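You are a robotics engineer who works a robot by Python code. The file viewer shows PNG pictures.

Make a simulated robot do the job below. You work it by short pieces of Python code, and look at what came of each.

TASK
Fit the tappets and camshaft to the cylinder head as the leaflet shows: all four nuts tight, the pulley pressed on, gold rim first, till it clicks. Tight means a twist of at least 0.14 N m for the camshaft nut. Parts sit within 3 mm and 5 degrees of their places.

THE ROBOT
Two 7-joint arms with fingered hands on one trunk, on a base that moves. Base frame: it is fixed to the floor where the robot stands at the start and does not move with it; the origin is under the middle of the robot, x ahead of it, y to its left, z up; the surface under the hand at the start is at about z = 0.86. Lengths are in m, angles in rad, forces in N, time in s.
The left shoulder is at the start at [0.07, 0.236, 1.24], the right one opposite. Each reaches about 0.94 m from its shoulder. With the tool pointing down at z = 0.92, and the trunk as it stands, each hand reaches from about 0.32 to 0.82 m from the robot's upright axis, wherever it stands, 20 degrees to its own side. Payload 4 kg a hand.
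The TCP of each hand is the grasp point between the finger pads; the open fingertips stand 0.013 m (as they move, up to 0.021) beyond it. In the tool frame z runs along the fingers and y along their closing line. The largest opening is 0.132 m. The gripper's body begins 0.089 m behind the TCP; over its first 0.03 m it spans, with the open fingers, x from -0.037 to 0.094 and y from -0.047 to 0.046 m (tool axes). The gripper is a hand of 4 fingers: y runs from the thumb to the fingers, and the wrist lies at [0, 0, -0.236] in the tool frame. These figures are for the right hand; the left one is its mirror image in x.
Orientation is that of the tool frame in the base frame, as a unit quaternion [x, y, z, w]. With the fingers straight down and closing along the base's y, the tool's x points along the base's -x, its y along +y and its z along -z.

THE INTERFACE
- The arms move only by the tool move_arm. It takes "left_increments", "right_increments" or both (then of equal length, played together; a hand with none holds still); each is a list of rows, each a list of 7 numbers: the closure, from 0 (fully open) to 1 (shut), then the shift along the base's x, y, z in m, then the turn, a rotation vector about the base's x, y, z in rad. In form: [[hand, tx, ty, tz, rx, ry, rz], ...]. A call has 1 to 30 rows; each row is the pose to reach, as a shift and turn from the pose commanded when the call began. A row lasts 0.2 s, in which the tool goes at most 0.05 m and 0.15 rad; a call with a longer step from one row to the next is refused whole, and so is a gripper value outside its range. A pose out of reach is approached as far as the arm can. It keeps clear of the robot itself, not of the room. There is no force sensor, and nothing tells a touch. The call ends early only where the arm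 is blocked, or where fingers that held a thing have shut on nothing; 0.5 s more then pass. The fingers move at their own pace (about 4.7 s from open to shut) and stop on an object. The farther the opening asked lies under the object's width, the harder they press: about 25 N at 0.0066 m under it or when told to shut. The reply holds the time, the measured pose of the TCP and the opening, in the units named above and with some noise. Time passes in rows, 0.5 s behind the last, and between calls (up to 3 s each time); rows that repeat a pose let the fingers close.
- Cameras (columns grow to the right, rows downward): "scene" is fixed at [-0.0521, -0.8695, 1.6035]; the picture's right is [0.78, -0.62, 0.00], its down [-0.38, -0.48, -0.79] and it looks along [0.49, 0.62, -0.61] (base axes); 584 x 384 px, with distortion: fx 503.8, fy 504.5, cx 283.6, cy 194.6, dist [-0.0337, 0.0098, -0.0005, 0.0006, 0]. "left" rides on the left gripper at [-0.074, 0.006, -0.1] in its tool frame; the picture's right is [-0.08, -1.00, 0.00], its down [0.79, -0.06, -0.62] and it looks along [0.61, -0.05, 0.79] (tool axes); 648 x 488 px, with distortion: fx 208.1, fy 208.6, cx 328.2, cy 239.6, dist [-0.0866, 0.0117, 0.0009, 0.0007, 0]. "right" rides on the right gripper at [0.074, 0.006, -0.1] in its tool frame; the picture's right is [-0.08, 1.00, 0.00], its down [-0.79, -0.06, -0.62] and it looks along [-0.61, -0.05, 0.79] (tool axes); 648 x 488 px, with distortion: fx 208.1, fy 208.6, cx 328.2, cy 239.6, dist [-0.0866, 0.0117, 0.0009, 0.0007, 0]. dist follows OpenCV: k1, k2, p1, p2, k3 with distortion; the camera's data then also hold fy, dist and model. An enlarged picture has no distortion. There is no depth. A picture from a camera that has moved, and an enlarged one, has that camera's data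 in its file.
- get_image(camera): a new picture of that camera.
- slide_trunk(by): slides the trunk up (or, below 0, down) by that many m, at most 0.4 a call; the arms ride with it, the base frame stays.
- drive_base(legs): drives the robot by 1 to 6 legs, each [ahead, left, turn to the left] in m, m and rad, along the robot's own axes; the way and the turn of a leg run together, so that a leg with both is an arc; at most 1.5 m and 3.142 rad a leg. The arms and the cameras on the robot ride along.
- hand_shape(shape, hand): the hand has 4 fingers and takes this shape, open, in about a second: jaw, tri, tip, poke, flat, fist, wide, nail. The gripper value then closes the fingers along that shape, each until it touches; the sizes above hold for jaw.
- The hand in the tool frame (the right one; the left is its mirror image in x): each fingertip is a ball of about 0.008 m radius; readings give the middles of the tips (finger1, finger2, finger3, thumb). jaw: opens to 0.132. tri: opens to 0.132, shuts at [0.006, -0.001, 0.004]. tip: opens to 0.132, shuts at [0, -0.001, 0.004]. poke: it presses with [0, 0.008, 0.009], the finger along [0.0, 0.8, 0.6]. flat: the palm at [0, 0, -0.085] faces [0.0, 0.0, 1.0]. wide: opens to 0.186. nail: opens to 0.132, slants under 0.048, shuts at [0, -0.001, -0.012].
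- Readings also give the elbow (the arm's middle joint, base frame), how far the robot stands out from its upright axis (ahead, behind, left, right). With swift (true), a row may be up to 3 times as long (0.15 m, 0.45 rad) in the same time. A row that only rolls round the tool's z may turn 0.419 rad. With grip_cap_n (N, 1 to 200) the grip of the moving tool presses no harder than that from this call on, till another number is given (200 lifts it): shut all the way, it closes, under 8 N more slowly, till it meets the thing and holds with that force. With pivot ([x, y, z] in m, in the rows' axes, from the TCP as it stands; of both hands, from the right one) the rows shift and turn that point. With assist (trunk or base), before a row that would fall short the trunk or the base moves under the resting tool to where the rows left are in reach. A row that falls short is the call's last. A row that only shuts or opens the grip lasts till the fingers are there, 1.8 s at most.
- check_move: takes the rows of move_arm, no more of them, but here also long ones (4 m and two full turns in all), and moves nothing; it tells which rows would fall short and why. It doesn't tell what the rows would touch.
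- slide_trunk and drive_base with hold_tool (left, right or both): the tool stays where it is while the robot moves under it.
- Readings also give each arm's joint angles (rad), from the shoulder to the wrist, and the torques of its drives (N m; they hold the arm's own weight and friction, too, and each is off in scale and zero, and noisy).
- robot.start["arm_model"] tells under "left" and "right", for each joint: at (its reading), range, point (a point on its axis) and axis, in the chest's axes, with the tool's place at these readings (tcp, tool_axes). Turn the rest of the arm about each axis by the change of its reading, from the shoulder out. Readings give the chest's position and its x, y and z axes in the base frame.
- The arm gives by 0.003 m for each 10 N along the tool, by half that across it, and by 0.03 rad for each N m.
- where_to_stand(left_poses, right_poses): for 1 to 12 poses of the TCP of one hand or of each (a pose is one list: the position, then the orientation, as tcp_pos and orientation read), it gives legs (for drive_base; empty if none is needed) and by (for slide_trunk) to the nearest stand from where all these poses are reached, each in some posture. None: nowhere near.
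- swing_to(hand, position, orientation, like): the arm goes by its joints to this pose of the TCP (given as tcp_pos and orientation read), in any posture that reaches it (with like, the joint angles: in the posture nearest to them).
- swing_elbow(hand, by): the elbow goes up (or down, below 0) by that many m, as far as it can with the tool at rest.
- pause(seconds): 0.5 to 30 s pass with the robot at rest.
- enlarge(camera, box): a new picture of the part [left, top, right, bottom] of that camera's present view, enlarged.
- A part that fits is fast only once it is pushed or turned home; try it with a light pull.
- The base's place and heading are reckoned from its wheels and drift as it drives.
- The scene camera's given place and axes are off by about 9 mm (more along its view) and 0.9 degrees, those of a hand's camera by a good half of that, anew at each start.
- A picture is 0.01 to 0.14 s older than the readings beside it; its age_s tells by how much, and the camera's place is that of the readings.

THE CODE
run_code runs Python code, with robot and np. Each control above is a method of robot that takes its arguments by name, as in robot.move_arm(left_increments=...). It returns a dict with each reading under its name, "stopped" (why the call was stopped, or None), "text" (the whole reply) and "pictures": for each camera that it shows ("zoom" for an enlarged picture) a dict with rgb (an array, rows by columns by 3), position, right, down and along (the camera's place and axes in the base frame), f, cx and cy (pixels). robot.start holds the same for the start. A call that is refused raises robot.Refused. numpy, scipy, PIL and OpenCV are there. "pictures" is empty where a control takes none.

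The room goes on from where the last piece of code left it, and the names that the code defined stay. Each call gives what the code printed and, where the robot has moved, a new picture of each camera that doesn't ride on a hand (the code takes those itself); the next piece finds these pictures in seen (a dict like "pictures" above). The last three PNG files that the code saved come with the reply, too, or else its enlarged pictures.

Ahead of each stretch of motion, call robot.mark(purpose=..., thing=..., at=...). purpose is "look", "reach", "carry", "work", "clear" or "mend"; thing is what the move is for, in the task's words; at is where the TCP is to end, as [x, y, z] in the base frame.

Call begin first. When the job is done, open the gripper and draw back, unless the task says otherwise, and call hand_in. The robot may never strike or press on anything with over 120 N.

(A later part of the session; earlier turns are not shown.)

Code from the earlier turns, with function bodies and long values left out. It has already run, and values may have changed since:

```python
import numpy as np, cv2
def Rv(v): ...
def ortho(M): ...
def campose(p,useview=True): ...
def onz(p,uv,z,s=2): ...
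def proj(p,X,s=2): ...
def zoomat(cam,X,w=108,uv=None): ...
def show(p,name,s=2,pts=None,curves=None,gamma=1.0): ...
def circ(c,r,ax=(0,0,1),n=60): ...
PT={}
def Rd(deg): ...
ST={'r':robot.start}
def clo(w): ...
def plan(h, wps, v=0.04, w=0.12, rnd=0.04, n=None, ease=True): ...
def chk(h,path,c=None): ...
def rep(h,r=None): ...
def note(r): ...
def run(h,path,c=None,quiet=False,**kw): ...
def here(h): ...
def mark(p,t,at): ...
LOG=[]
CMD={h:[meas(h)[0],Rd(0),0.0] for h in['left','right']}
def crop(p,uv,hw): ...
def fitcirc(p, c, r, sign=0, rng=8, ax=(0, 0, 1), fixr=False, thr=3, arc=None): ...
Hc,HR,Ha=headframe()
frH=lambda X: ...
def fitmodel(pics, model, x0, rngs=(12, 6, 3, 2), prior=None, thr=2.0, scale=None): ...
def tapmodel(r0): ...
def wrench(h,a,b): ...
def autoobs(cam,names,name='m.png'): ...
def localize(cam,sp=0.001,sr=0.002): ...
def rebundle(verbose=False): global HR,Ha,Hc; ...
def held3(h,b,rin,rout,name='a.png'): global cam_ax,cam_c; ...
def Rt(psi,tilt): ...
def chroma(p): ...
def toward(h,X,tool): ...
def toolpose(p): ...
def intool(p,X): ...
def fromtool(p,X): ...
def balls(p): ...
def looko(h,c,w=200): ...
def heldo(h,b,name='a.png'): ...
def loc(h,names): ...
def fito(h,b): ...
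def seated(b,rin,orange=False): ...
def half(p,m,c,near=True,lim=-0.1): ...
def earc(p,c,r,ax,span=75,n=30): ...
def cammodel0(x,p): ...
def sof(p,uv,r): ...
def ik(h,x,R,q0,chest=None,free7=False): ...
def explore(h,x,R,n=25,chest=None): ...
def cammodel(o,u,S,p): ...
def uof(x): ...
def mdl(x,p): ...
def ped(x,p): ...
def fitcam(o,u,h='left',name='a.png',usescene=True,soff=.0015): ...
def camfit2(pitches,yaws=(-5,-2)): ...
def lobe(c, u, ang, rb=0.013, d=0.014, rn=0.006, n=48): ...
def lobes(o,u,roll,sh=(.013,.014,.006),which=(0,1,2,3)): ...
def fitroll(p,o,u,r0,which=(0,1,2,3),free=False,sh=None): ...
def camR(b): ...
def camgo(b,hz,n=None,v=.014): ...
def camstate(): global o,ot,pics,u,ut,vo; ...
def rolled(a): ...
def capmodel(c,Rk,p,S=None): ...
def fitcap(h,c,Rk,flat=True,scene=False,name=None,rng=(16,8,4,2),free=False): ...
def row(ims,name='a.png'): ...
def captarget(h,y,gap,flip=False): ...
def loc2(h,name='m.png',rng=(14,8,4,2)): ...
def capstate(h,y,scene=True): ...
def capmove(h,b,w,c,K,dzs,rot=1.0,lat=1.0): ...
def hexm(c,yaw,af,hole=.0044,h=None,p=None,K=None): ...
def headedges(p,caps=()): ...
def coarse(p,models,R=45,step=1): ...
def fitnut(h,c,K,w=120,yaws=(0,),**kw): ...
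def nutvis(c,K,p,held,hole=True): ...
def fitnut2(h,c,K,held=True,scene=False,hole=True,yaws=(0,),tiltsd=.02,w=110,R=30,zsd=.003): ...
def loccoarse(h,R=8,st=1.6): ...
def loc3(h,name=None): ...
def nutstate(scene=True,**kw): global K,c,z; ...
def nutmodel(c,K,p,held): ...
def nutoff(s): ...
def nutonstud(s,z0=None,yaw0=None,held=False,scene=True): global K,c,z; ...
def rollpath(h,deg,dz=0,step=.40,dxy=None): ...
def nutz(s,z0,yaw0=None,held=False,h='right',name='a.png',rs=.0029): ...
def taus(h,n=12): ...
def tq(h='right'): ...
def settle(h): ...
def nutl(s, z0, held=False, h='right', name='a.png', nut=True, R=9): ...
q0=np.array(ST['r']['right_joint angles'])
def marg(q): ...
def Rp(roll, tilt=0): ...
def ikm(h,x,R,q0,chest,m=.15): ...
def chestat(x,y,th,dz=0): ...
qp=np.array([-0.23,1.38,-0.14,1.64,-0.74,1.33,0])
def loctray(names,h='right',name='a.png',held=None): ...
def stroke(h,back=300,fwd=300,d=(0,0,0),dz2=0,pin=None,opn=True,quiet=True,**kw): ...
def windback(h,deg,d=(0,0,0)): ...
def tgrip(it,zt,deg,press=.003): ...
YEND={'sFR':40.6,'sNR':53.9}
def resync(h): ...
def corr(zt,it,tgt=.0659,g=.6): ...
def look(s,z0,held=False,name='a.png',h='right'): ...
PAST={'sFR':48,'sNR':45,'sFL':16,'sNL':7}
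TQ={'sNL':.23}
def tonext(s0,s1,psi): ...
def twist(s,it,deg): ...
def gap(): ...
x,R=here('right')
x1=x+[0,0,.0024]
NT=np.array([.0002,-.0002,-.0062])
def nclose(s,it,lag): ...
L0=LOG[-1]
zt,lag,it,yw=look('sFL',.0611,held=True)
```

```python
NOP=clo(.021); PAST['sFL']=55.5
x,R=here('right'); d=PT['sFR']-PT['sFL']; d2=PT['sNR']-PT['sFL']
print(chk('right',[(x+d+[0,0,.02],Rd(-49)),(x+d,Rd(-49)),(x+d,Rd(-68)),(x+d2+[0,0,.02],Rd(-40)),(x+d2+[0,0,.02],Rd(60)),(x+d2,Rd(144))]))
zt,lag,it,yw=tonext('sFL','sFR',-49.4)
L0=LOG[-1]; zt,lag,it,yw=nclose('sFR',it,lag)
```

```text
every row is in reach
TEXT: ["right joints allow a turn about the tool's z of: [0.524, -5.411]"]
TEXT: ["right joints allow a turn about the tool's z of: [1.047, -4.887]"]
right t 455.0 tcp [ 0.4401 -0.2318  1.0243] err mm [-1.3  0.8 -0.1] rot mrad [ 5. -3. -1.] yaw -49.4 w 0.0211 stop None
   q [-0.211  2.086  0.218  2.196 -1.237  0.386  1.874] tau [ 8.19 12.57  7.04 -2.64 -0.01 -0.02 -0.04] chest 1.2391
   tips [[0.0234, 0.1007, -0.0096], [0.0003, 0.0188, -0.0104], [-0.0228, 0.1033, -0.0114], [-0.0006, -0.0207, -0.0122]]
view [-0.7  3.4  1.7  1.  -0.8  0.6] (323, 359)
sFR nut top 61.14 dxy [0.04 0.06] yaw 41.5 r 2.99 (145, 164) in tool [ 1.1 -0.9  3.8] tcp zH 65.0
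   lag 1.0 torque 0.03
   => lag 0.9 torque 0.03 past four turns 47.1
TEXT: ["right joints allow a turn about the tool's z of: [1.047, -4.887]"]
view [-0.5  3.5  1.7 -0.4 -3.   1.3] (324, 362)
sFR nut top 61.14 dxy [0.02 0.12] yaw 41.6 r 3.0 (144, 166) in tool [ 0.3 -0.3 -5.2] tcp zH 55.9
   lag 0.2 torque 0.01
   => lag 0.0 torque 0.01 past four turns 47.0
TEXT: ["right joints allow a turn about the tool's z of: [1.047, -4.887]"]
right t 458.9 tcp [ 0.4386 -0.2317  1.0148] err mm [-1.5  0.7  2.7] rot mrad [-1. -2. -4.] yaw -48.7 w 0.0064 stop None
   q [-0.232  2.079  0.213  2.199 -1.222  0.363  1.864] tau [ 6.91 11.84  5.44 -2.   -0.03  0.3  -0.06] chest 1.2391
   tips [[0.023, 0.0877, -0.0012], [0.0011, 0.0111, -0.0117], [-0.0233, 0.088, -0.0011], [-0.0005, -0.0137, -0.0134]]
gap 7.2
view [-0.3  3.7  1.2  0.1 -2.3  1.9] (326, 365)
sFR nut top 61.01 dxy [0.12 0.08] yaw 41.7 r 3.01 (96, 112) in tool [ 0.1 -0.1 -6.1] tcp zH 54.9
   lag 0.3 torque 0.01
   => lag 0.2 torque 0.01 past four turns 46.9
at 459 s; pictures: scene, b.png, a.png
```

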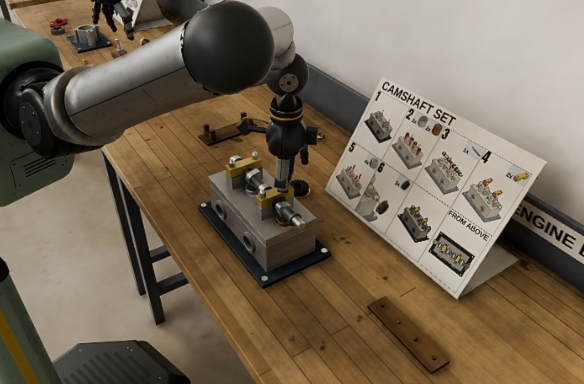

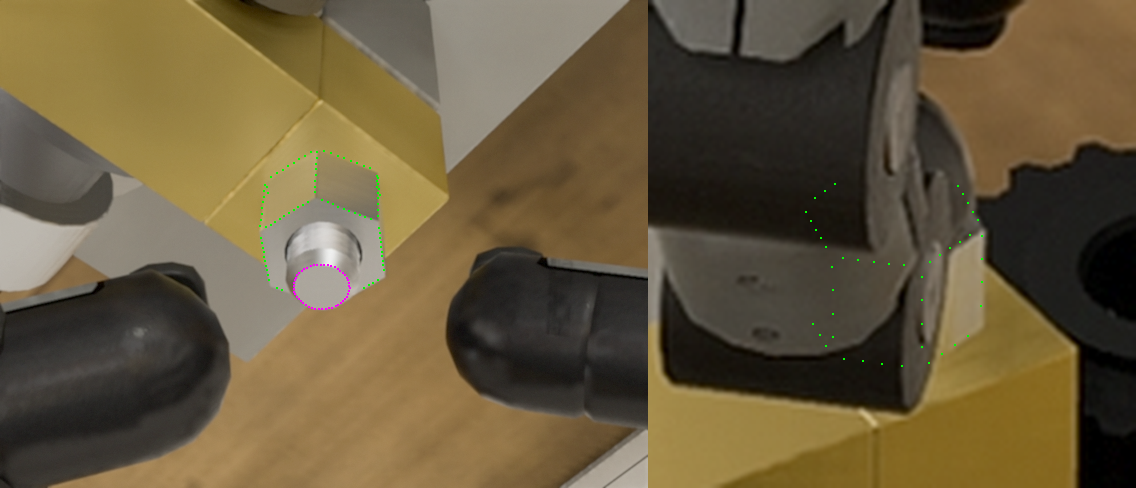

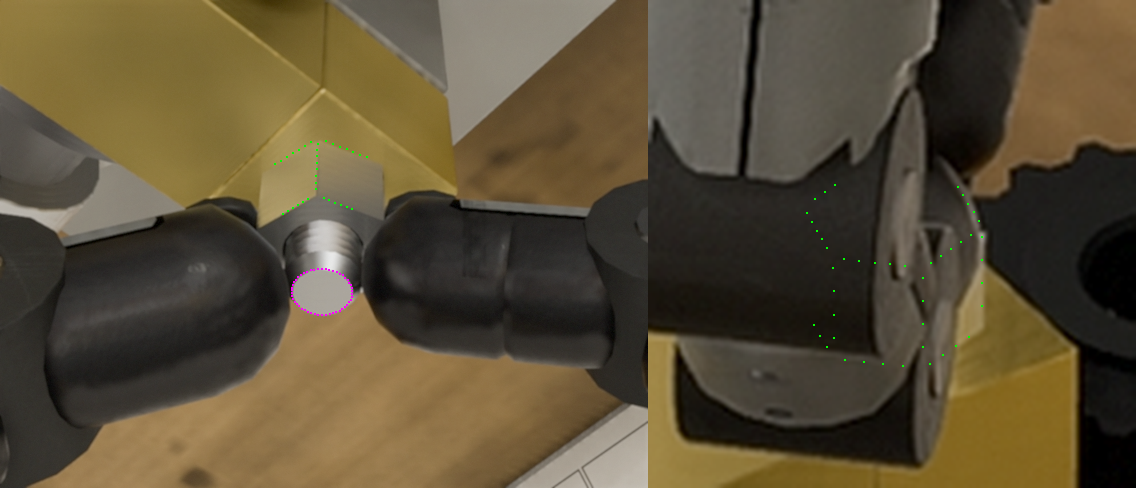

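```python
r=run('right',rollpath('right',-15,step=.1)); print(wrench('right',L0,LOG[-1]),gap())
zt,lag,it,yw=look('sFR',.0611,held=True); YEND['sFR']=yw; TQ['sFR']=tq()
```

```text
TEXT: ["right joints allow a turn about the tool's z of: [0.873, -5.236]"]
right t 460.0 tcp [ 0.4385 -0.2317  1.0149] err mm [-1.6  0.7  2.8] rot mrad [-1. -2.  4.] yaw -63.2 w 0.0065 stop None
   q [-0.243  2.073  0.229  2.197 -1.236  0.36   2.117] tau [ 6.29 10.5   5.19 -1.6   0.07  0.25  0.12] chest 1.2398
   tips [[0.0228, 0.0833, 0.0012], [0.0011, 0.0111, -0.0117], [-0.0234, 0.0801, 0.0025], [-0.0005, -0.0137, -0.0134]]
[ 0.28 -0.21  7.07 -0.12 -0.1   0.18] 7.2
view [-1.   3.9  2.2  0.3 -0.3  2.1] (338, 369)
sFR nut top 61.19 dxy [ 0.14 -0.  ] yaw 33.1 r 3.0 (102, 112) in tool [-0.3 -0.  -6.2] tcp zH 55.0
   lag 6.2 torque 0.19
   => lag 6.5 torque 0.19 past four turns 55.5
at 460 s; pictures: scene, a.png
```

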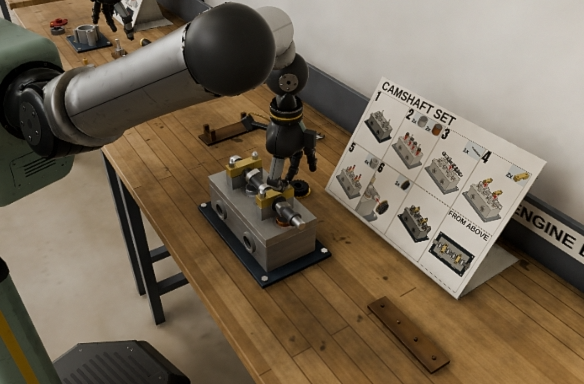

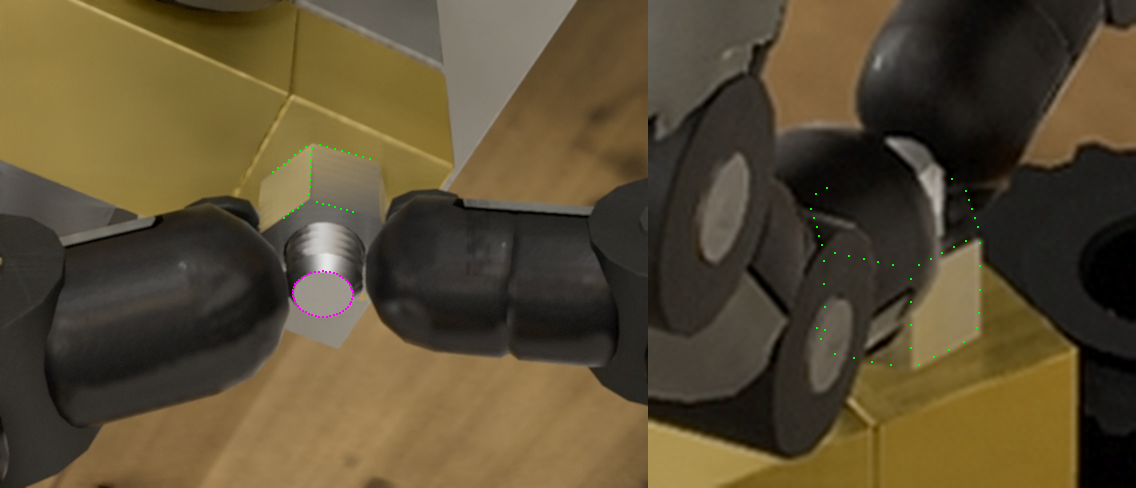

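```python
PAST['sFR']=55.5
qc=np.array(ST['r']['right_joint angles']); ch=(np.array(ST['r']['chest position']),ortho(np.array(ST['r']['chest axes']).T))
qm,e=ikm('right',frH([0,-.16,.03]),Rp(0),qp,ch); print(qm.round(2),e)
for ro in(0,45,90,135,180,-45,-90,-135):
    best=min([ik('right',frH([0,-.16,.03]),Rp(ro),np.r_[qm[:6],a],ch) for a in(-2,0,2)],key=lambda a:a[1]); print(ro,best[0].round(2),round(best[1]*1000,1),'camera dir',Rp(ro)[:,0].round(2))
for ps_ in(180,150,-60):
    q,e=ikm('right',PT['pul2'],Rd(ps_),q0,ch); best=min([ik('right',PT['pul2'],Rd(ps_),np.r_[q[:6],a],ch) for a in(-2,0,2)],key=lambda a:a[1]); print('pick',ps_,best[0].round(2),round(best[1]*1000,1))
```

```text
[ 0.43  1.6  -1.13  1.25 -1.05  1.8   0.07] 1.8212928218399527e-05
0 [ 0.45  1.6  -1.15  1.25 -1.04  1.8   1.43] 0.0 camera dir [0. 0. 1.]
45 [ 0.42  1.6  -1.12  1.25 -1.05  1.8   2.22] 0.0 camera dir [ 0.7  -0.06  0.71]
90 [ 0.39  1.6  -1.1   1.25 -1.05  1.8   3.  ] 0.0 camera dir [ 1.   -0.08  0.  ]
135 [ 0.47  1.6  -1.17  1.26 -1.04  1.8  -2.49] 0.0 camera dir [ 0.7  -0.06 -0.71]
180 [ 0.42  1.6  -1.12  1.25 -1.05  1.8  -1.71] 0.0 camera dir [ 0. -0. -1.]
-45 [ 0.41  1.6  -1.11  1.25 -1.05  1.8   0.64] 0.0 camera dir [-0.7   0.06  0.71]
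-90 [ 0.45  1.6  -1.15  1.26 -1.04  1.8  -0.14] 0.0 camera dir [-1.    0.08  0.  ]
-135 [ 0.47  1.6  -1.17  1.26 -1.04  1.8  -0.92] 0.0 camera dir [-0.7   0.06 -0.71]
pick 180 [-1.09  2.49  0.62  1.69 -0.89  0.31 -1.97] 0.0
pick 150 [-1.12  2.46  0.69  1.68 -0.96  0.28 -1.48] 0.0
pick -60 [-1.14  2.45  0.72  1.67 -0.98  0.27  2.17] 0.0
at 460 s; pictures: none, as the robot has not moved
```

```python
zt,lag,it,yw=tonext('sFR','sNR',144.4)
L0=LOG[-1]; zt,lag,it,yw=nclose('sNR',it,lag)
```

```text
TEXT: ["right joints allow a turn about the tool's z of: [0.873, -5.236]"]
TEXT: ["right joints allow a turn about the tool's z of: [4.363, -1.571]"]
right t 465.5 tcp [ 0.3806 -0.2264  1.0251] err mm [-3.7  1.3  1. ] rot mrad [ 1.  2. -1.] yaw 144.4 w 0.0214 stop None
   q [ 0.033  2.21  -0.047  2.403 -1.066  0.408 -1.401] tau [ 5.84 11.84  5.82 -3.45 -0.13  0.11 -0.05] chest 1.2397
   tips [[0.023, 0.102, -0.0115], [0.0, 0.0186, -0.0109], [-0.0233, 0.1008, -0.0112], [0.0002, -0.0201, -0.0133]]
view [ 0.9  2.1  0.2  2.7 -1.6  1.8] (333, 389)
sNR nut top 61.02 dxy [-0.04 -0.11] yaw 54.0 r 3.01 (144, 165) in tool [1.1 1.  3.9] tcp zH 65.0
   lag -0.5 torque 0.02
   => lag -0.4 torque 0.02 past four turns 44.6
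TEXT: ["right joints allow a turn about the tool's z of: [4.363, -1.571]"]
view [0.9 3.2 1.9 1.3 2.2 1.4] (339, 397)
sNR nut top 61.05 dxy [-0.05 -0.09] yaw 53.9 r 3.01 (145, 161) in tool [-0.1  0.6 -5.7] tcp zH 55.4
   lag -0.4 torque 0.03
   => lag -0.1 torque 0.03 past four turns 44.7
TEXT: ["right joints allow a turn about the tool's z of: [4.363, -1.571]"]
right t 468.8 tcp [ 0.3816 -0.2276  1.0149] err mm [-2.1  2.   2.8] rot mrad [-3.  3. -3.] yaw 143.8 w 0.0075 stop None
   q [ 0.01   2.194 -0.059  2.405 -1.059  0.374 -1.395] tau [ 5.37 10.44  5.6  -2.99  0.7   0.02 -0.07] chest 1.2397
   tips [[0.0232, 0.0956, -0.0057], [0.0005, 0.0102, -0.0106], [-0.0231, 0.099, -0.0091], [0.0001, -0.0144, -0.0133]]
gap 7.0
view [ 0.5  3.4  1.2 -1.5  1.6  2.2] (325, 382)
sNR nut top 60.96 dxy [-0.05 -0.04] yaw 54.0 r 3.01 (100, 112) in tool [ 0.8 -0.8 -6.6] tcp zH 54.3
   lag 0.1 torque 0.0
   => lag 0.1 torque 0.0 past four turns 44.6
at 469 s; pictures: scene, b.png, a.png
```

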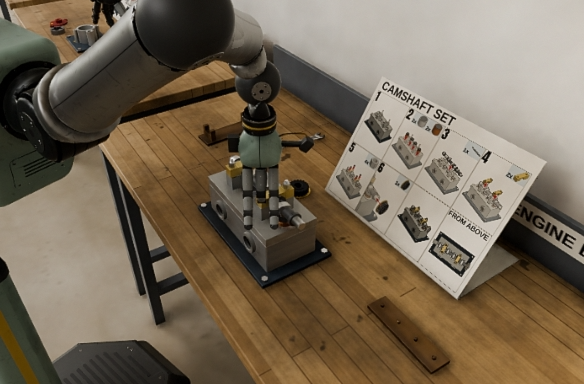

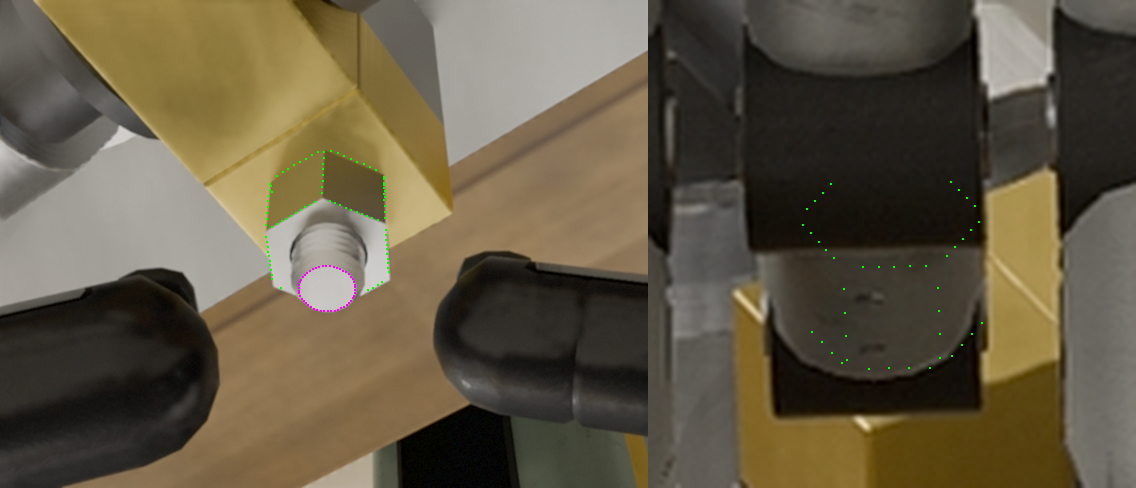

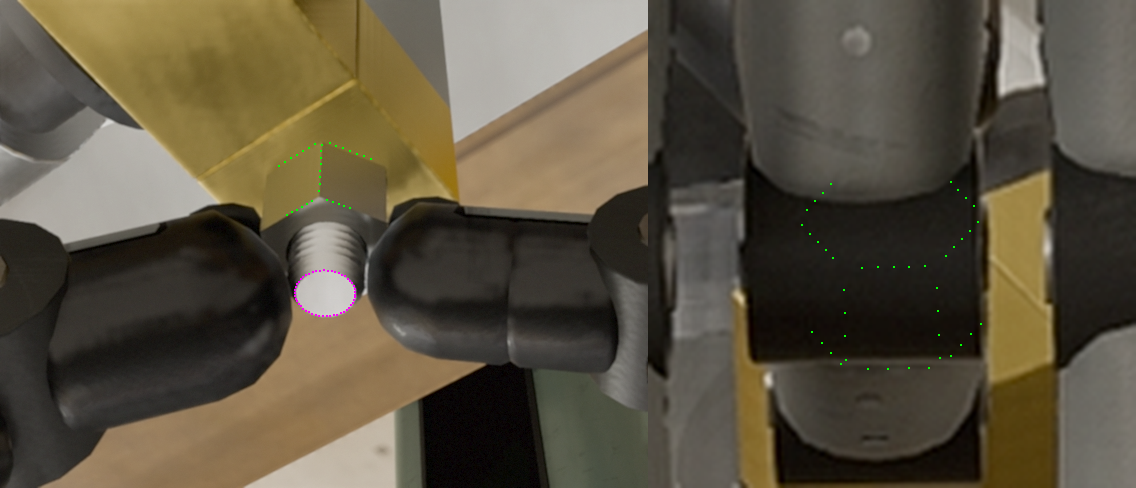

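```python
r=run('right',rollpath('right',-8,step=.08)); print(wrench('right',L0,LOG[-1]),gap())
zt,lag,it,yw=look('sNR',.0611,held=True)
```

```text
TEXT: ["right joints allow a turn about the tool's z of: [4.189, -1.745]"]
right t 469.7 tcp [ 0.3819 -0.2276  1.015 ] err mm [-1.8  2.   2.9] rot mrad [-1.  3.  0.] yaw 136.0 w 0.0075 stop None
   q [ 0.012  2.187 -0.056  2.403 -1.068  0.372 -1.26 ] tau [ 4.96 10.69  4.65 -2.21  0.15  0.11 -0.01] chest 1.2397
   tips [[0.0226, 0.0954, -0.0053], [-0.0005, 0.0107, -0.0119], [-0.0231, 0.0972, -0.0074], [0.0001, -0.0144, -0.0133]]
[-0.94 -1.52  5.23  0.18 -0.28  0.03] 7.5
view [0.4 2.5 0.9 1.4 0.5 2.2] (340, 381)
sNR nut top 61.37 dxy [-0.05 -0.12] yaw 53.9 r 3.02 (101, 103) in tool [ 0.4 -0.7 -6.9] tcp zH 54.5
   lag 7.8 torque 0.06
   => lag 8.0 torque 0.06 past four turns 44.7
at 470 s; pictures: scene, a.png
```

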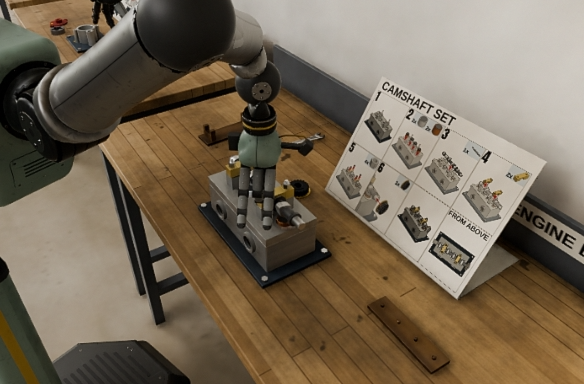

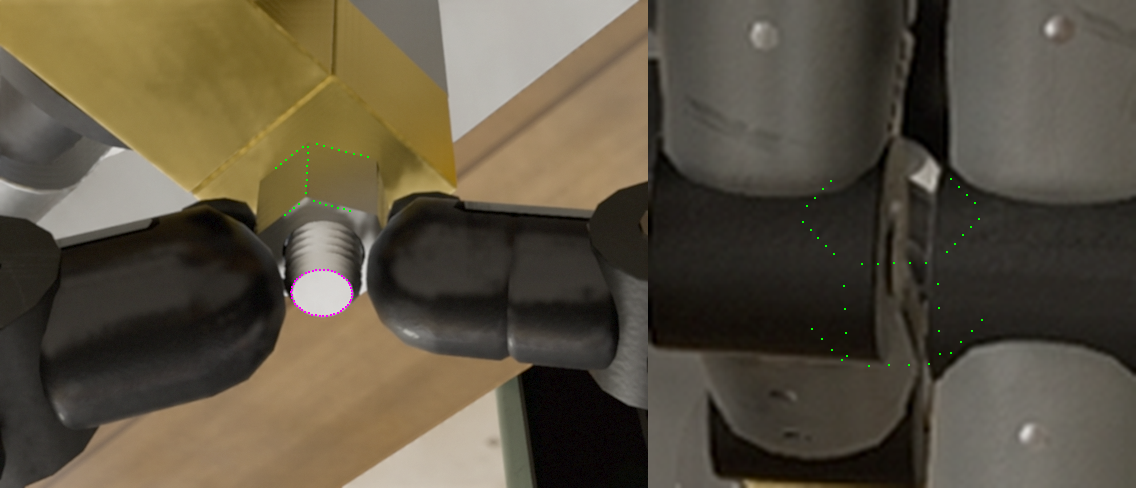

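```python
mark('mend','camshaft nut',CMD['right'][0])
x,R=here('right'); x1=x+[0,0,.0021]+R@np.array([.0002,-.0003,0])
r=run('right',[(x,R),(x1,Rd(144)),(x1,Rd(144))],NOP,quiet=True)
zt,lag,it,yw=look('sNR',.0611,name='b.png')
NT=np.array([.0002,-.0002,-.0056])
L0=LOG[-1]; zt,lag,it,yw=nclose('sNR',NT+(it-NT)*[.6,.6,1],lag)
```

```text
TEXT: ["right joints allow a turn about the tool's z of: [4.363, -1.571]"]
view [-0.7  1.9  0.6 -3.2  5.9 -6.7] (333, 386)
sNR nut top 61.06 dxy [-0.04 -0.15] yaw 53.9 r 3.01 (141, 159) in tool [ 0.1 -0.5 -6.9] tcp zH 54.1
   lag 0.4 torque -0.01
   => lag -0.1 torque -0.01 past four turns 44.7
TEXT: ["right joints allow a turn about the tool's z of: [4.363, -1.571]"]
right t 474.2 tcp [ 0.3821 -0.2278  1.0148] err mm [-2.   1.6  0.6] rot mrad [ 5.  3. -1.] yaw 143.9 w 0.0048 stop None
   q [ 0.021  2.19  -0.061  2.402 -1.063  0.38  -1.4  ] tau [ 5.64 11.5   5.67 -2.67  0.3   0.06 -0.06] chest 1.2397
   tips [[0.0231, 0.0799, 0.0022], [-0.0001, 0.0105, -0.0104], [-0.0233, 0.0849, 0.0014], [-0.0003, -0.0127, -0.0122]]
gap 5.6
view [0.7 3.5 0.7 1.7 3.4 1.5] (342, 396)
sNR nut top 60.98 dxy [-0.07 -0.1 ] yaw 54.1 r 3.01 (97, 112) in tool [ 0.2  0.1 -4.7] tcp zH 56.3
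   lag 0.1 torque 0.01
   => lag 0.1 torque 0.01 past four turns 44.5
at 474 s; pictures: scene, b.png, a.png
```

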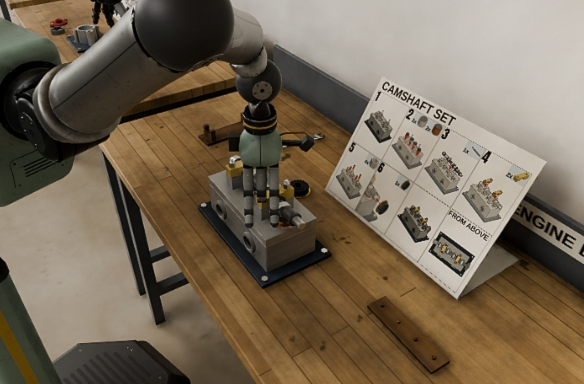

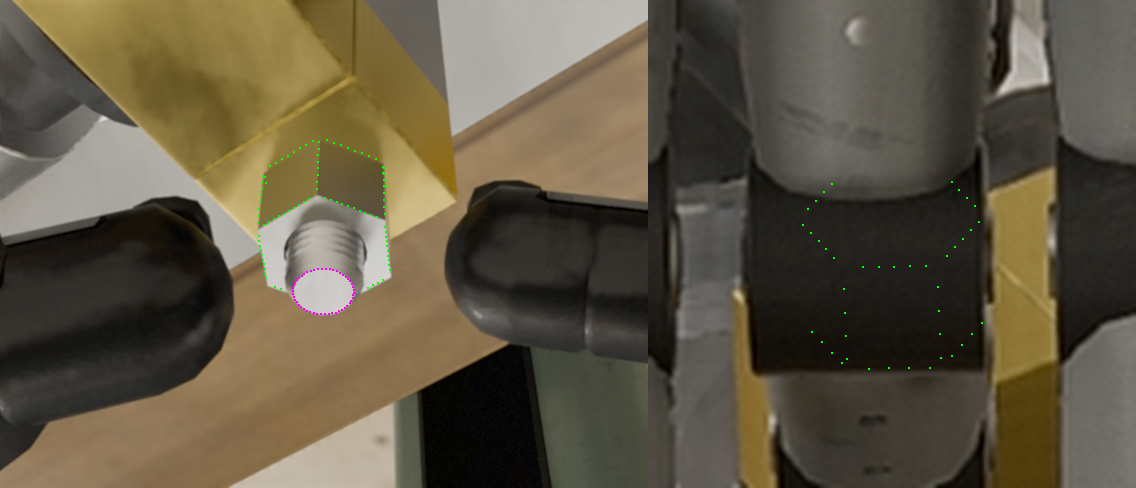

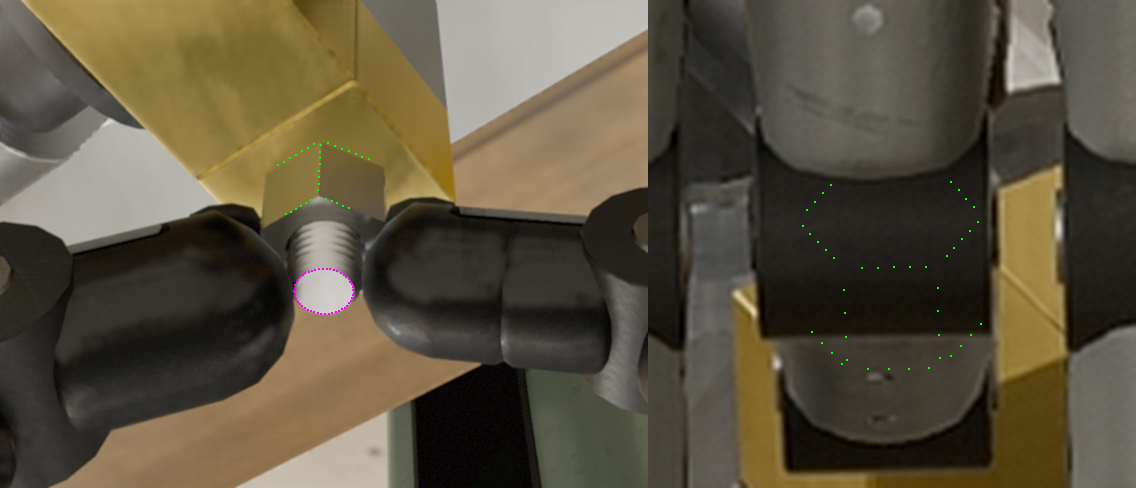

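```python
mark('work','camshaft nut',CMD['right'][0])
r=run('right',rollpath('right',-17,-.001,step=.1)); print(wrench('right',L0,LOG[-1]),gap())
zt,lag,it,yw=look('sNR',.0611,held=True); YEND['sNR']=yw; TQ['sNR']=tq()
```

```text
TEXT: ["right joints allow a turn about the tool's z of: [4.014, -1.92]"]
right t 475.2 tcp [ 0.3822 -0.228   1.0147] err mm [-1.9  1.4  1.5] rot mrad [ 3. -4. 11.] yaw 127.5 w 0.0048 stop None
   q [ 0.024  2.176 -0.054  2.405 -1.079  0.37  -1.114] tau [ 4.68 11.35  5.06 -2.15  0.22  0.15  0.19] chest 1.2397
   tips [[0.0227, 0.0773, 0.0031], [-0.0001, 0.0105, -0.0104], [-0.0233, 0.0849, 0.0014], [0.0003, -0.0143, -0.0118]]
[-0.31 -3.4   3.5   0.76 -0.06  0.27] 7.2
view [ 1.4  2.8 -0.1  2.1  4.7  3.7] (369, 413)
sNR nut top 61.28 dxy [-0.05 -0.  ] yaw 43.3 r 3.02 (102, 108) in tool [-0.3  0.1 -5.1] tcp zH 56.2
   lag 5.5 torque 0.26
   => lag 6.4 torque 0.26 past four turns 55.3
at 475 s; pictures: scene, a.png
```

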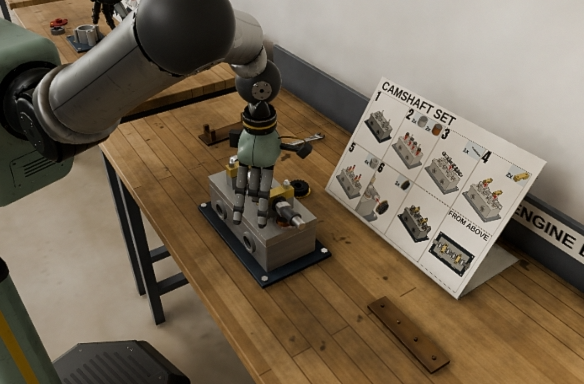

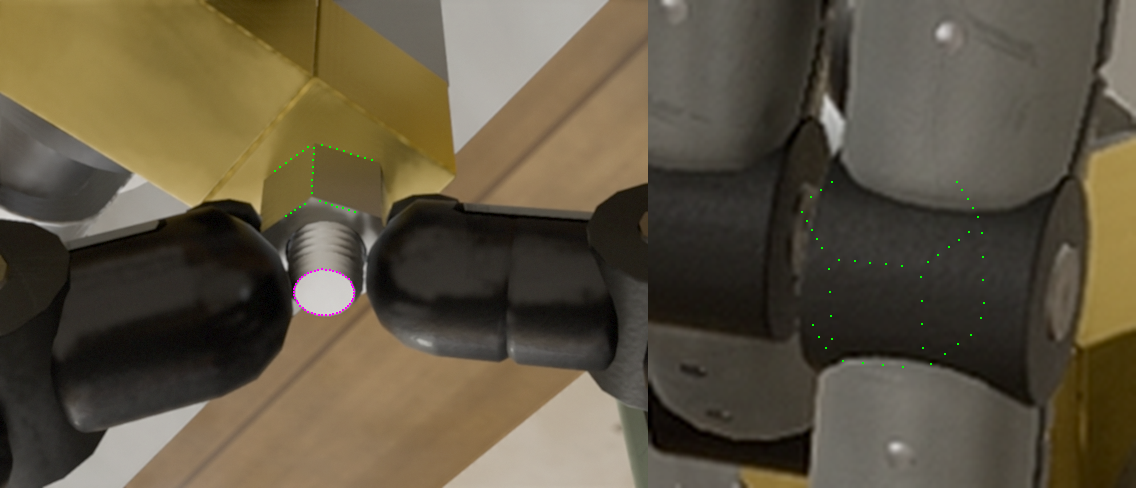

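```python
PAST['sNR']=55.3
x,R=here('right'); mark('clear','camshaft nut',x+[0,0,.045]); R2=Rd(130)
r=run('right',[(x,R2),(x,R2),(x+[0,0,.012],R2),(x+[0,0,.03],Rd(134)),(x+[.005,0,.045],Rd(140))],[1]+[NOP]*4,quiet=True)
mark('reach','pulley',PT['pul2']-[0,0,.004])
r=robot.hand_shape(shape='tip',hand='right'); note(r); CMD['right'][2]=0
tg=PT['pul2']+[.002,-.003,.018]
P=plan('right',[(np.r_[tg[:2]-[.01,.005],1.07],Rd(178)),(np.r_[tg[:2],.97],Rd(180)),(tg,Rd(180))],v=.04,rnd=.05)
t=chk('right',P+[(tg-[0,0,.025],Rd(180))]); print(len(P),t)
if t.startswith('every'):
    r=run('right',P,clo(.072)); p=settle('right'); show(p,'a.png',2,gamma=.7,curves=[circ(PT['pul2'],.016)])
```

```text
TEXT: ["right joints allow a turn about the tool's z of: [4.363, -1.571]"]
12 every row is in reach
TEXT: ["right joints allow a turn about the tool's z of: [5.061, -1.047]"]
right t 481.4 tcp [ 0.572  -0.1062  0.9024] err mm [-2.5  1.   0.8] rot mrad [-4.  6.  2.] yaw -179.9 w 0.0727 stop None
   q [-1.03   2.484  0.618  1.724 -0.923  0.33  -1.969] tau [18.    3.6   6.51 -2.55 -0.02 -0.03 -0.03] chest 1.2404
   tips [[0.0223, 0.1018, -0.0122], [0.0, 0.0437, 0.0046], [-0.0223, 0.1008, -0.0115], [-0.0002, -0.0463, 0.0044]]
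at 481 s; pictures: scene, a.png
```

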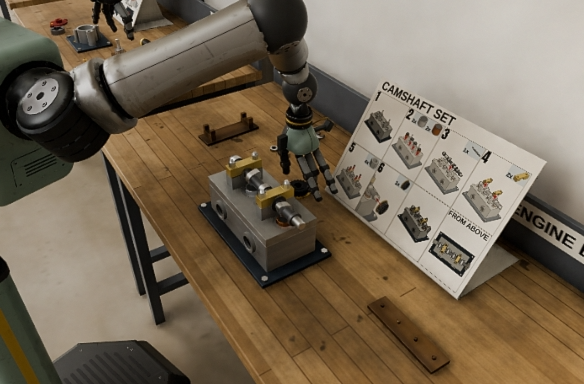

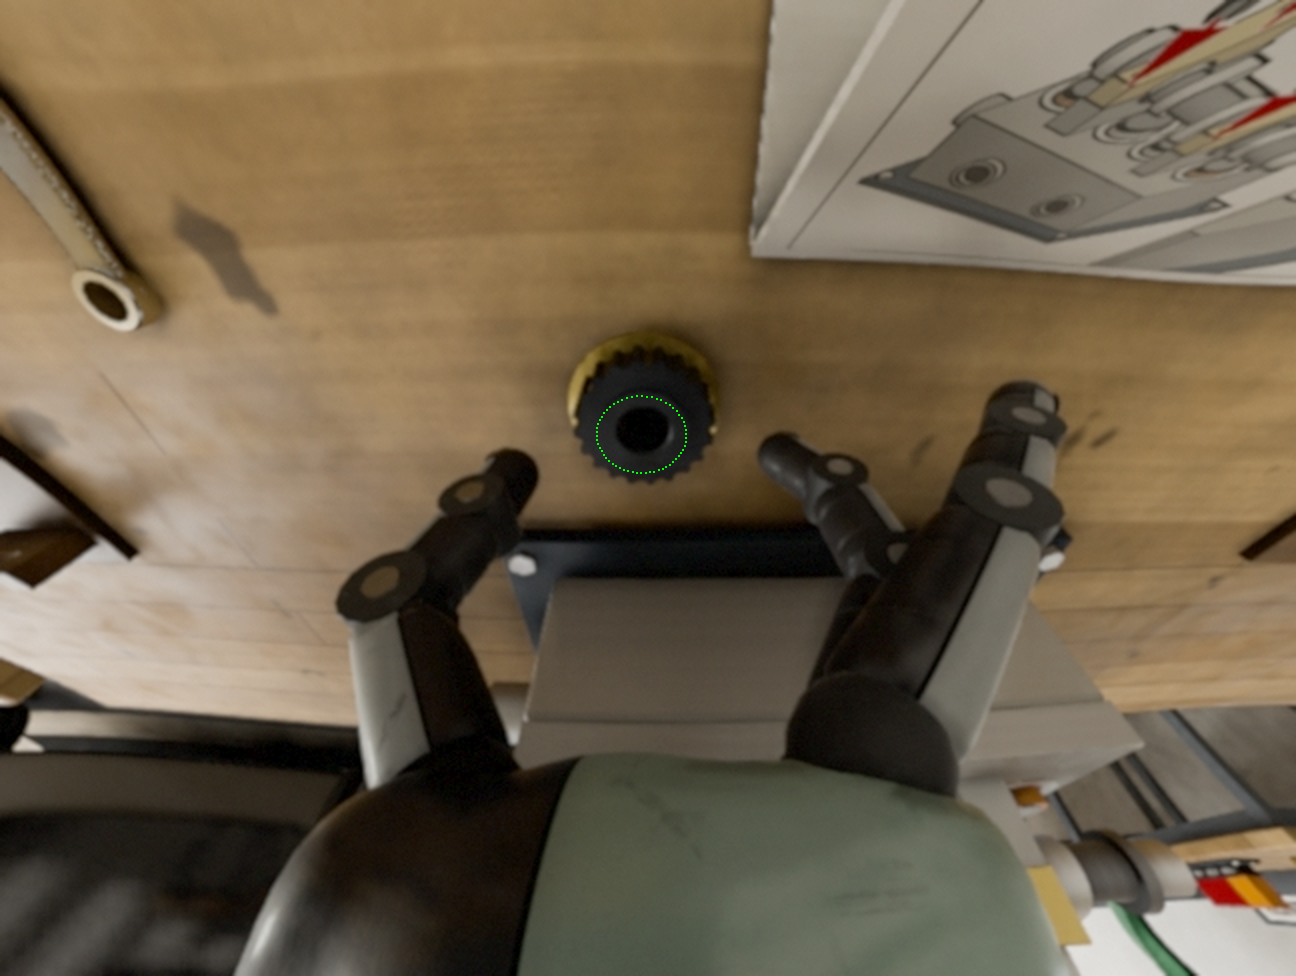

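```python
zr=zoomat('right',PT['pul2']-[0,0,.01],120); zs=zoomat('scene',PT['pul2']-[0,0,.01],97)
c_=onz(p,(644,429),.8825)
for nm,zz,rr_ in(('hub',.8825,.016),('chamfer',.8825,.0103),('rim top',.8645,.030)):
    o=fitcirc(zr,np.r_[c_[:2],zz],rr_,0,5,thr=.7); print(nm,o,(intool(zr,o[0])*1000).round(1))
    if nm=='hub': c_=o[0]
cv=[circ(c_,.016),circ(np.r_[c_[:2],.8645],.03),circ(np.r_[c_[:2],.8625],.03),circ(np.r_[c_[:2],.8805],.026)]
row([show(zr,None,1.5,gamma=.5,curves=cv),show(crop(zs,proj(zs,c_-[0,0,.01],1),90),None,3,gamma=.5,curves=cv)])
```

```text
hub (array([ 0.5753, -0.1057,  0.8825]), np.float64(0.016051006931960994), 18) [ 4.6  0.1 21.2]
chamfer (array([ 0.5749, -0.1055,  0.8825]), np.float64(0.009719326729877825), 34) [ 4.3 -0.1 21.2]
rim top (array([ 0.5753, -0.1058,  0.8645]), np.float64(0.029593678626170915), 14) [ 4.8  0.1 39.2]
at 481 s; pictures: a.png
```

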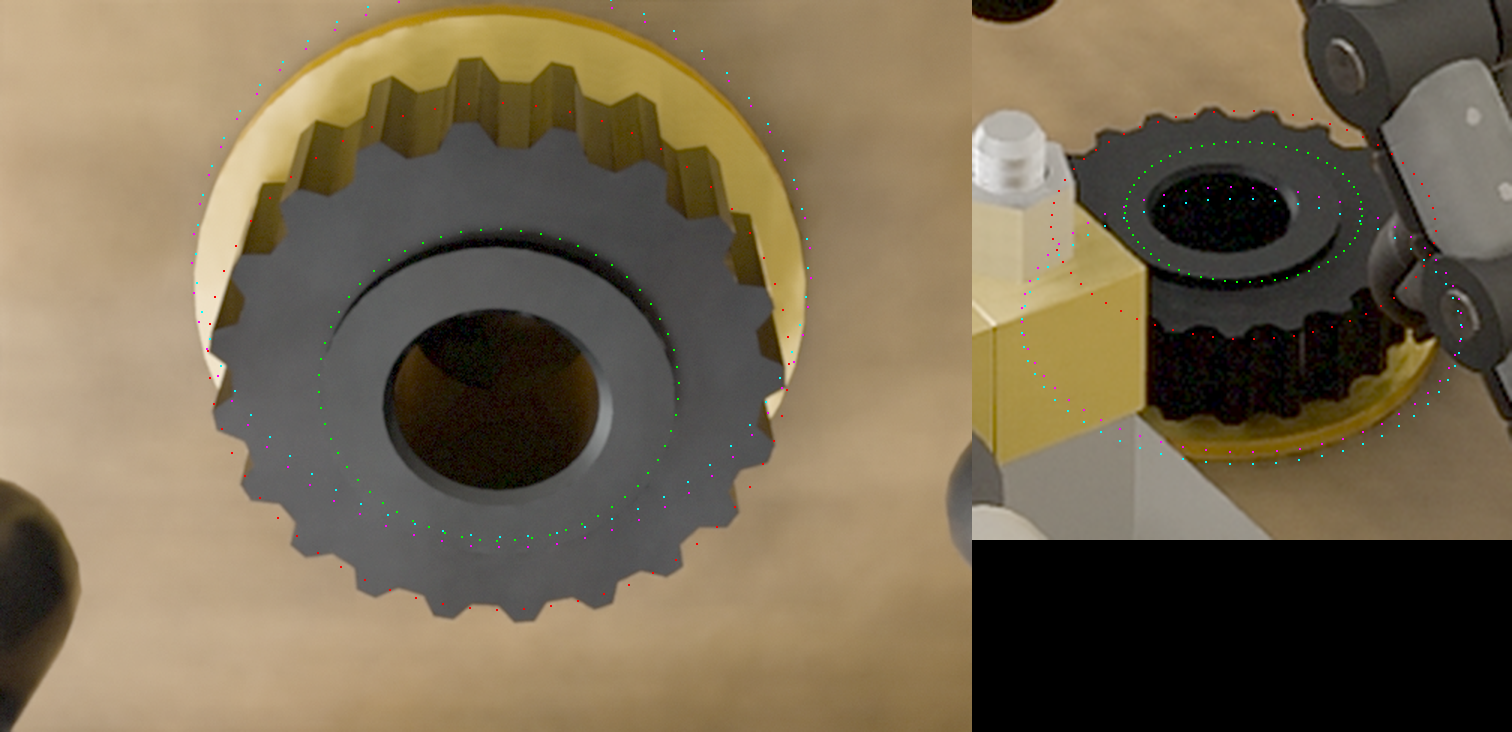

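```python
PU=dict(rh=.016,rc=.0103,rb=.0093,hr=.018,hb=.020)
def arc(c,r,ax,d,lo,hi,n=40):
    ax=np.array(ax,float); d=np.array(d,float); d=d-ax*(d@ax); d/=np.linalg.norm(d); e=np.cross(ax,d); a=np.radians(np.linspace(lo,hi,n))
    return (np.array(c)+r*(np.outer(np.cos(a),d)+np.outer(np.sin(a),e)),-np.outer(np.sin(a),d)+np.outer(np.cos(a),e),0)
def pulmodel(c,u,p,S=None,w=80):
    S=S or PU; d=campose(p)[0]-c
    return [arc(c,S['rh'],u,d,-70,70),arc(c,S['rc'],u,d,-180,176,60),arc(c-u*.001,S['rb'],u,d,100,260,40),arc(c-u*S['hr'],.03,u,d,-w,w,60),arc(c-u*S['hb'],.03,u,d,-40,40,30)]
c_=onz(zr,(497,405),.8825,1.5); U=np.array([0,0,1.])
def mdl(x,p): return pulmodel(x[:3],U,p,dict(rh=x[3],rc=x[4],rb=x[5],hr=x[6],hb=x[7]),w=105)
x,k=fitmodel([zr],mdl,np.r_[c_,.016,.0103,.0093,.018,.020],rngs=(4,3,2,2),thr=.7); print(x*1000,k,intool(zr,x[:3])*1000)
PU.update(rh=x[3],rc=x[4],rb=x[5],hr=x[6],hb=x[7]); cP=x[:3]
xs,k=fitmodel([zs],lambda y,p:pulmodel(y,U,p,w=60),[.5725,-.1042,.8825],rngs=(4,3,2),thr=.7,prior=lambda y:(y[2]-.8825)/.0001); print(xs,k)
row([show(zr,None,1.5,gamma=.5,curves=[m[0] for m in mdl(x,zr)]),show(crop(zs,proj(zs,c_-[0,0,.01],1),90),None,3,gamma=.5,curves=[m[0] for m in pulmodel(xs,U,zs)])])
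```

```text
[ 572.9697 -105.284   881.3306   16.0977   10.3837    9.3372   19.7143   22.7787] (178, 199) [ 2.3667 -0.3173 22.4096]
[ 0.5735 -0.1031  0.8824] (179, 194)
at 481 s; pictures: a.png
```

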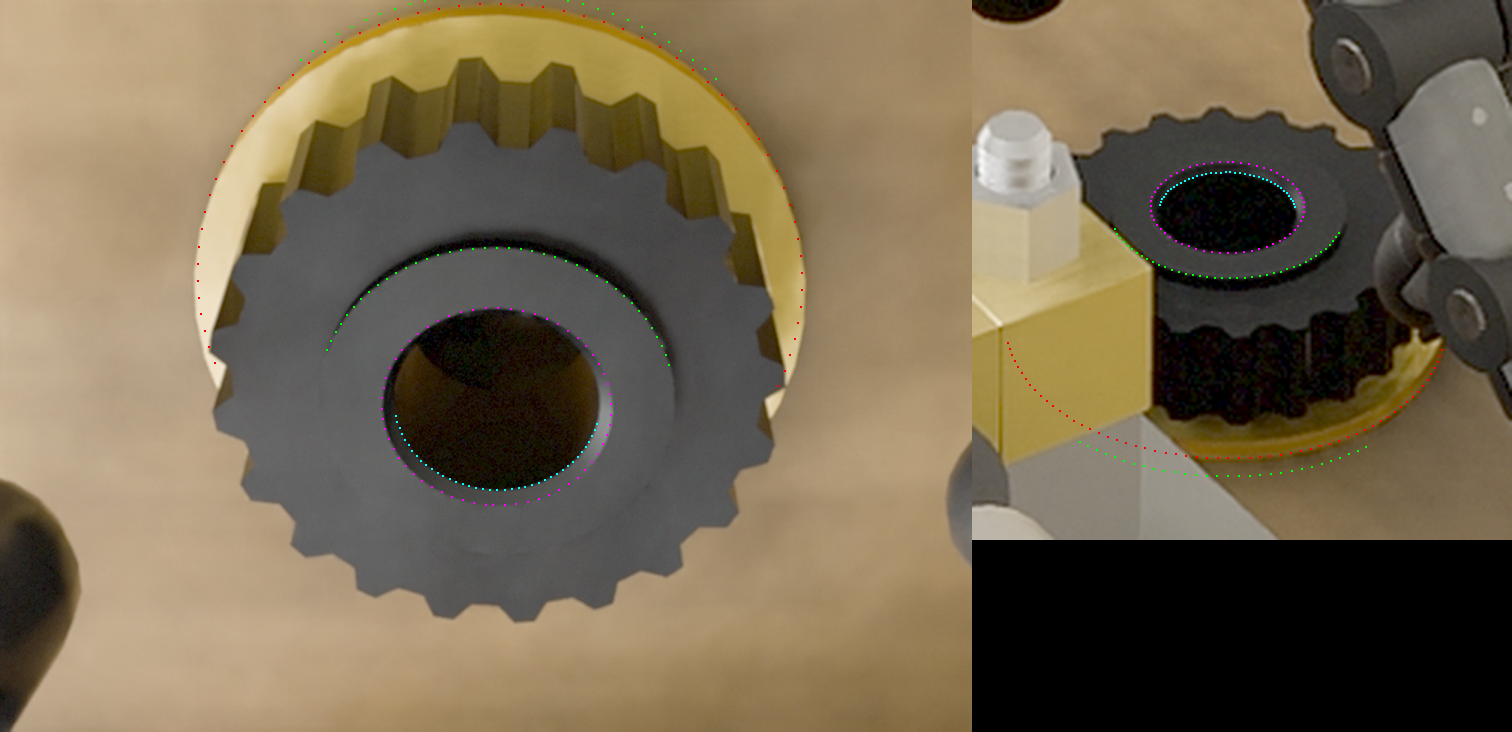

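```python
PU.update(rh=.016,rc=.0103,rb=.0093,hr=.018,hb=.020)
def fitpul(c,u,pics,tilt=0.,rngs=(4,3,2,2)):
    a=np.cross(u,[1,0,0]); a/=np.linalg.norm(a); b=np.cross(u,a); f=lambda x:(u+x[3]*a+x[4]*b)/np.linalg.norm(u+x[3]*a+x[4]*b)
    x,k=fitmodel(pics,lambda x,p:pulmodel(x[:3],f(x),p,w=100 if not tilt else 70),np.r_[c,0,0],rngs=rngs,thr=.7,prior=lambda x:np.tile(x[3:]/(tilt or .001),3),scale=[1e-3]*3+[.05]*2)
    return x[:3],f(x),k
cP,uP,k=fitpul(c_,U,[zr]); it=intool(zr,cP); print(cP,uP,k,it*1000)
# nails (tool z 14) 0.7 mm over the rim's back: hub top at tool z = 14.7-18
x,R=here('right'); x1=x+R@(it-[.0003,-.0006,-.0030]); print(x1-x)
r=run('right',plan('right',[(x1,R)],v=.009),clo(.068),quiet=True)
p=settle('right'); c_=fromtool(p,[.0003,-.0006,-.003]); zr=zoomat('right',c_-[0,0,.01],150)
cP,uP,k=fitpul(c_,U,[zr],rngs=(10,6,3,2)); it=intool(zr,cP); print(cP,uP,k,it*1000); rep('right')
show(zr,'a.png',1.6,gamma=.5,curves=[m[0] for m in pulmodel(cP,uP,zr)])
```

```text
[ 0.5734 -0.1053  0.882 ] [ 0.0006 -0.0002  1.    ] (206, 237) [ 2.8038 -0.2637 21.6995]
[ 0.0025 -0.0003 -0.0247]
TEXT: ["right joints allow a turn about the tool's z of: [4.887, -1.047]"]
[ 0.5733 -0.1054  0.8809] [ 0.0055 -0.0006  1.    ] (231, 258) [-0.9454 -1.7207 -2.9396]
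right t 482.8 tcp [ 0.5743 -0.1076  0.8759] err mm [-2.7 -0.1 -1. ] rot mrad [-4.  6.  2.] yaw -179.9 w 0.0673 stop None
   q [-1.086  2.498  0.606  1.691 -0.881  0.307 -1.972] tau [18.22  3.01  6.24 -2.35  0.03 -0.03 -0.06] chest 1.2404
   tips [[0.0235, 0.1002, -0.0113], [0.0008, 0.042, 0.0051], [-0.0231, 0.0982, -0.0082], [-0.0007, -0.043, 0.0046]]
at 483 s; pictures: scene, a.png
```

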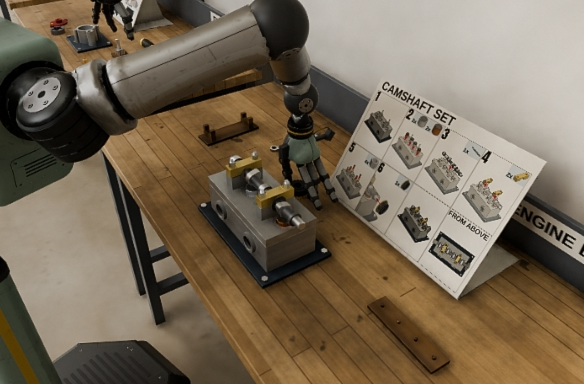

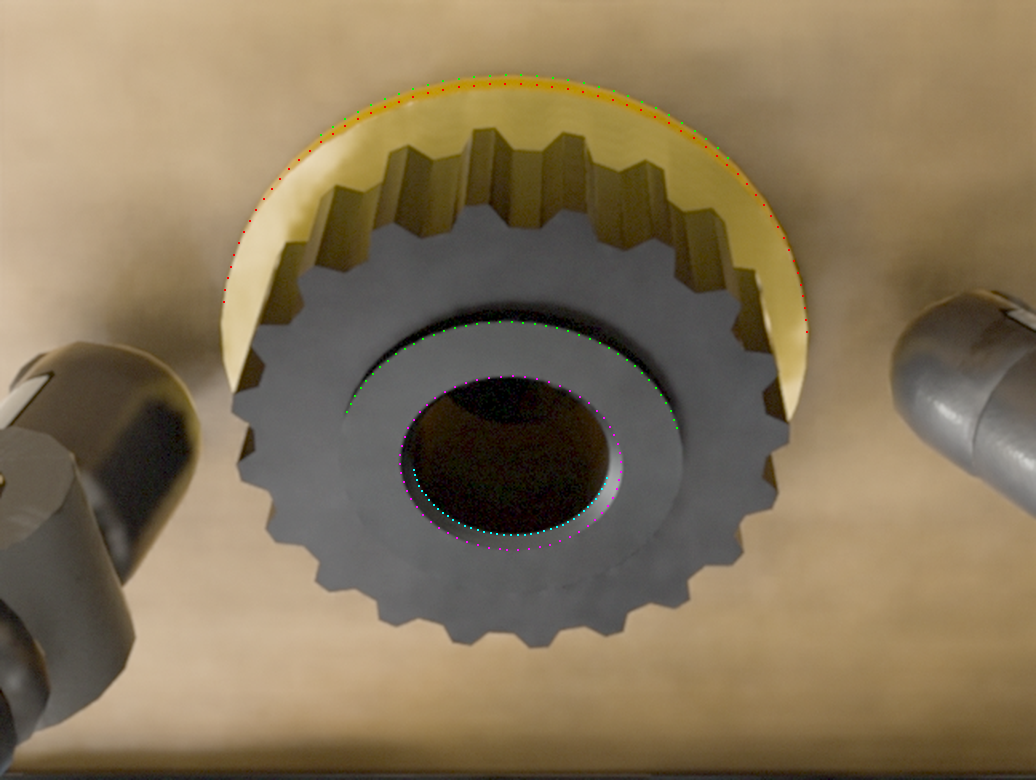

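```python
PU['hr']=.017
x,R=here('right'); x1=x+R@np.array([-.001,-.001,-.0008]); PG=clo(.042)
r=run('right',[(x1,R)]*4+[(x1+[0,0,z_],R) for z_ in(.006,.02,.04)],[clo(.068)]+[PG]*6,grip_cap_n=22)
mark('carry','pulley',frH([0,-.153,.0303]))
p=settle('right'); c_=fromtool(p,[.0003,-.0006,-.0022]); zr=zoomat('right',c_-[0,0,.01],150)
cP,uP,k=fitpul(c_,U,[zr],tilt=.05,rngs=(10,6,3,2)); it=intool(zr,cP); print(cP,uP,k,it*1000); HP=(it,toolpose(zr)[1].T@uP); print(HP)
show(zr,'a.png',1.6,gamma=.5,curves=[m[0] for m in pulmodel(cP,uP,zr)])
def Rq(psi,tilt): return Rv(HR[:,0]*np.radians(tilt))@Rd(psi)
pre=frH([0,-.158-.018-.016,.0303])
W=[(np.array([.572,-.112,1.0]),Rd(178)),(np.array([.55,-.16,1.09]),Rq(150,3)),(np.array([.49,-.29,1.10]),Rq(100,25)),(np.array([.42,-.385,1.05]),Rq(30,65)),(pre-HR[:,1]*.02,Rq(-2,88)),(pre,Rp(-90))]
P=plan('right',W,v=.04,w=.135,rnd=.04); print(len(P),chk('right',P) if len(P)<=30 else '')
```

```text
TEXT: ["right joints allow a turn about the tool's z of: [5.061, -1.047]"]
right t 485.4 tcp [ 0.5741 -0.1042  0.9177] err mm [-1.9  2.3 -0. ] rot mrad [-2.  4.  2.] yaw -179.9 w 0.0466 stop None
   q [-1.     2.482  0.63   1.724 -0.953  0.356 -1.974] tau [17.95  4.53  6.89 -3.75 -0.01  0.09 -0.11] chest 1.2392
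   tips [[0.0228, 0.0775, 0.0031], [0.0003, 0.031, 0.005], [-0.0231, 0.0838, 0.0021], [0.0004, -0.0327, 0.0033]]
[ 0.5733 -0.1068  0.9223] [ 0.0135 -0.0119  0.9998] (258, 283) [-0.0036  0.5906 -2.4733]
(array([-0.    ,  0.0006, -0.0025]), array([ 0.0076,  0.0145, -0.9999]))
30 every row is in reach
at 485 s; pictures: scene, a.png
```

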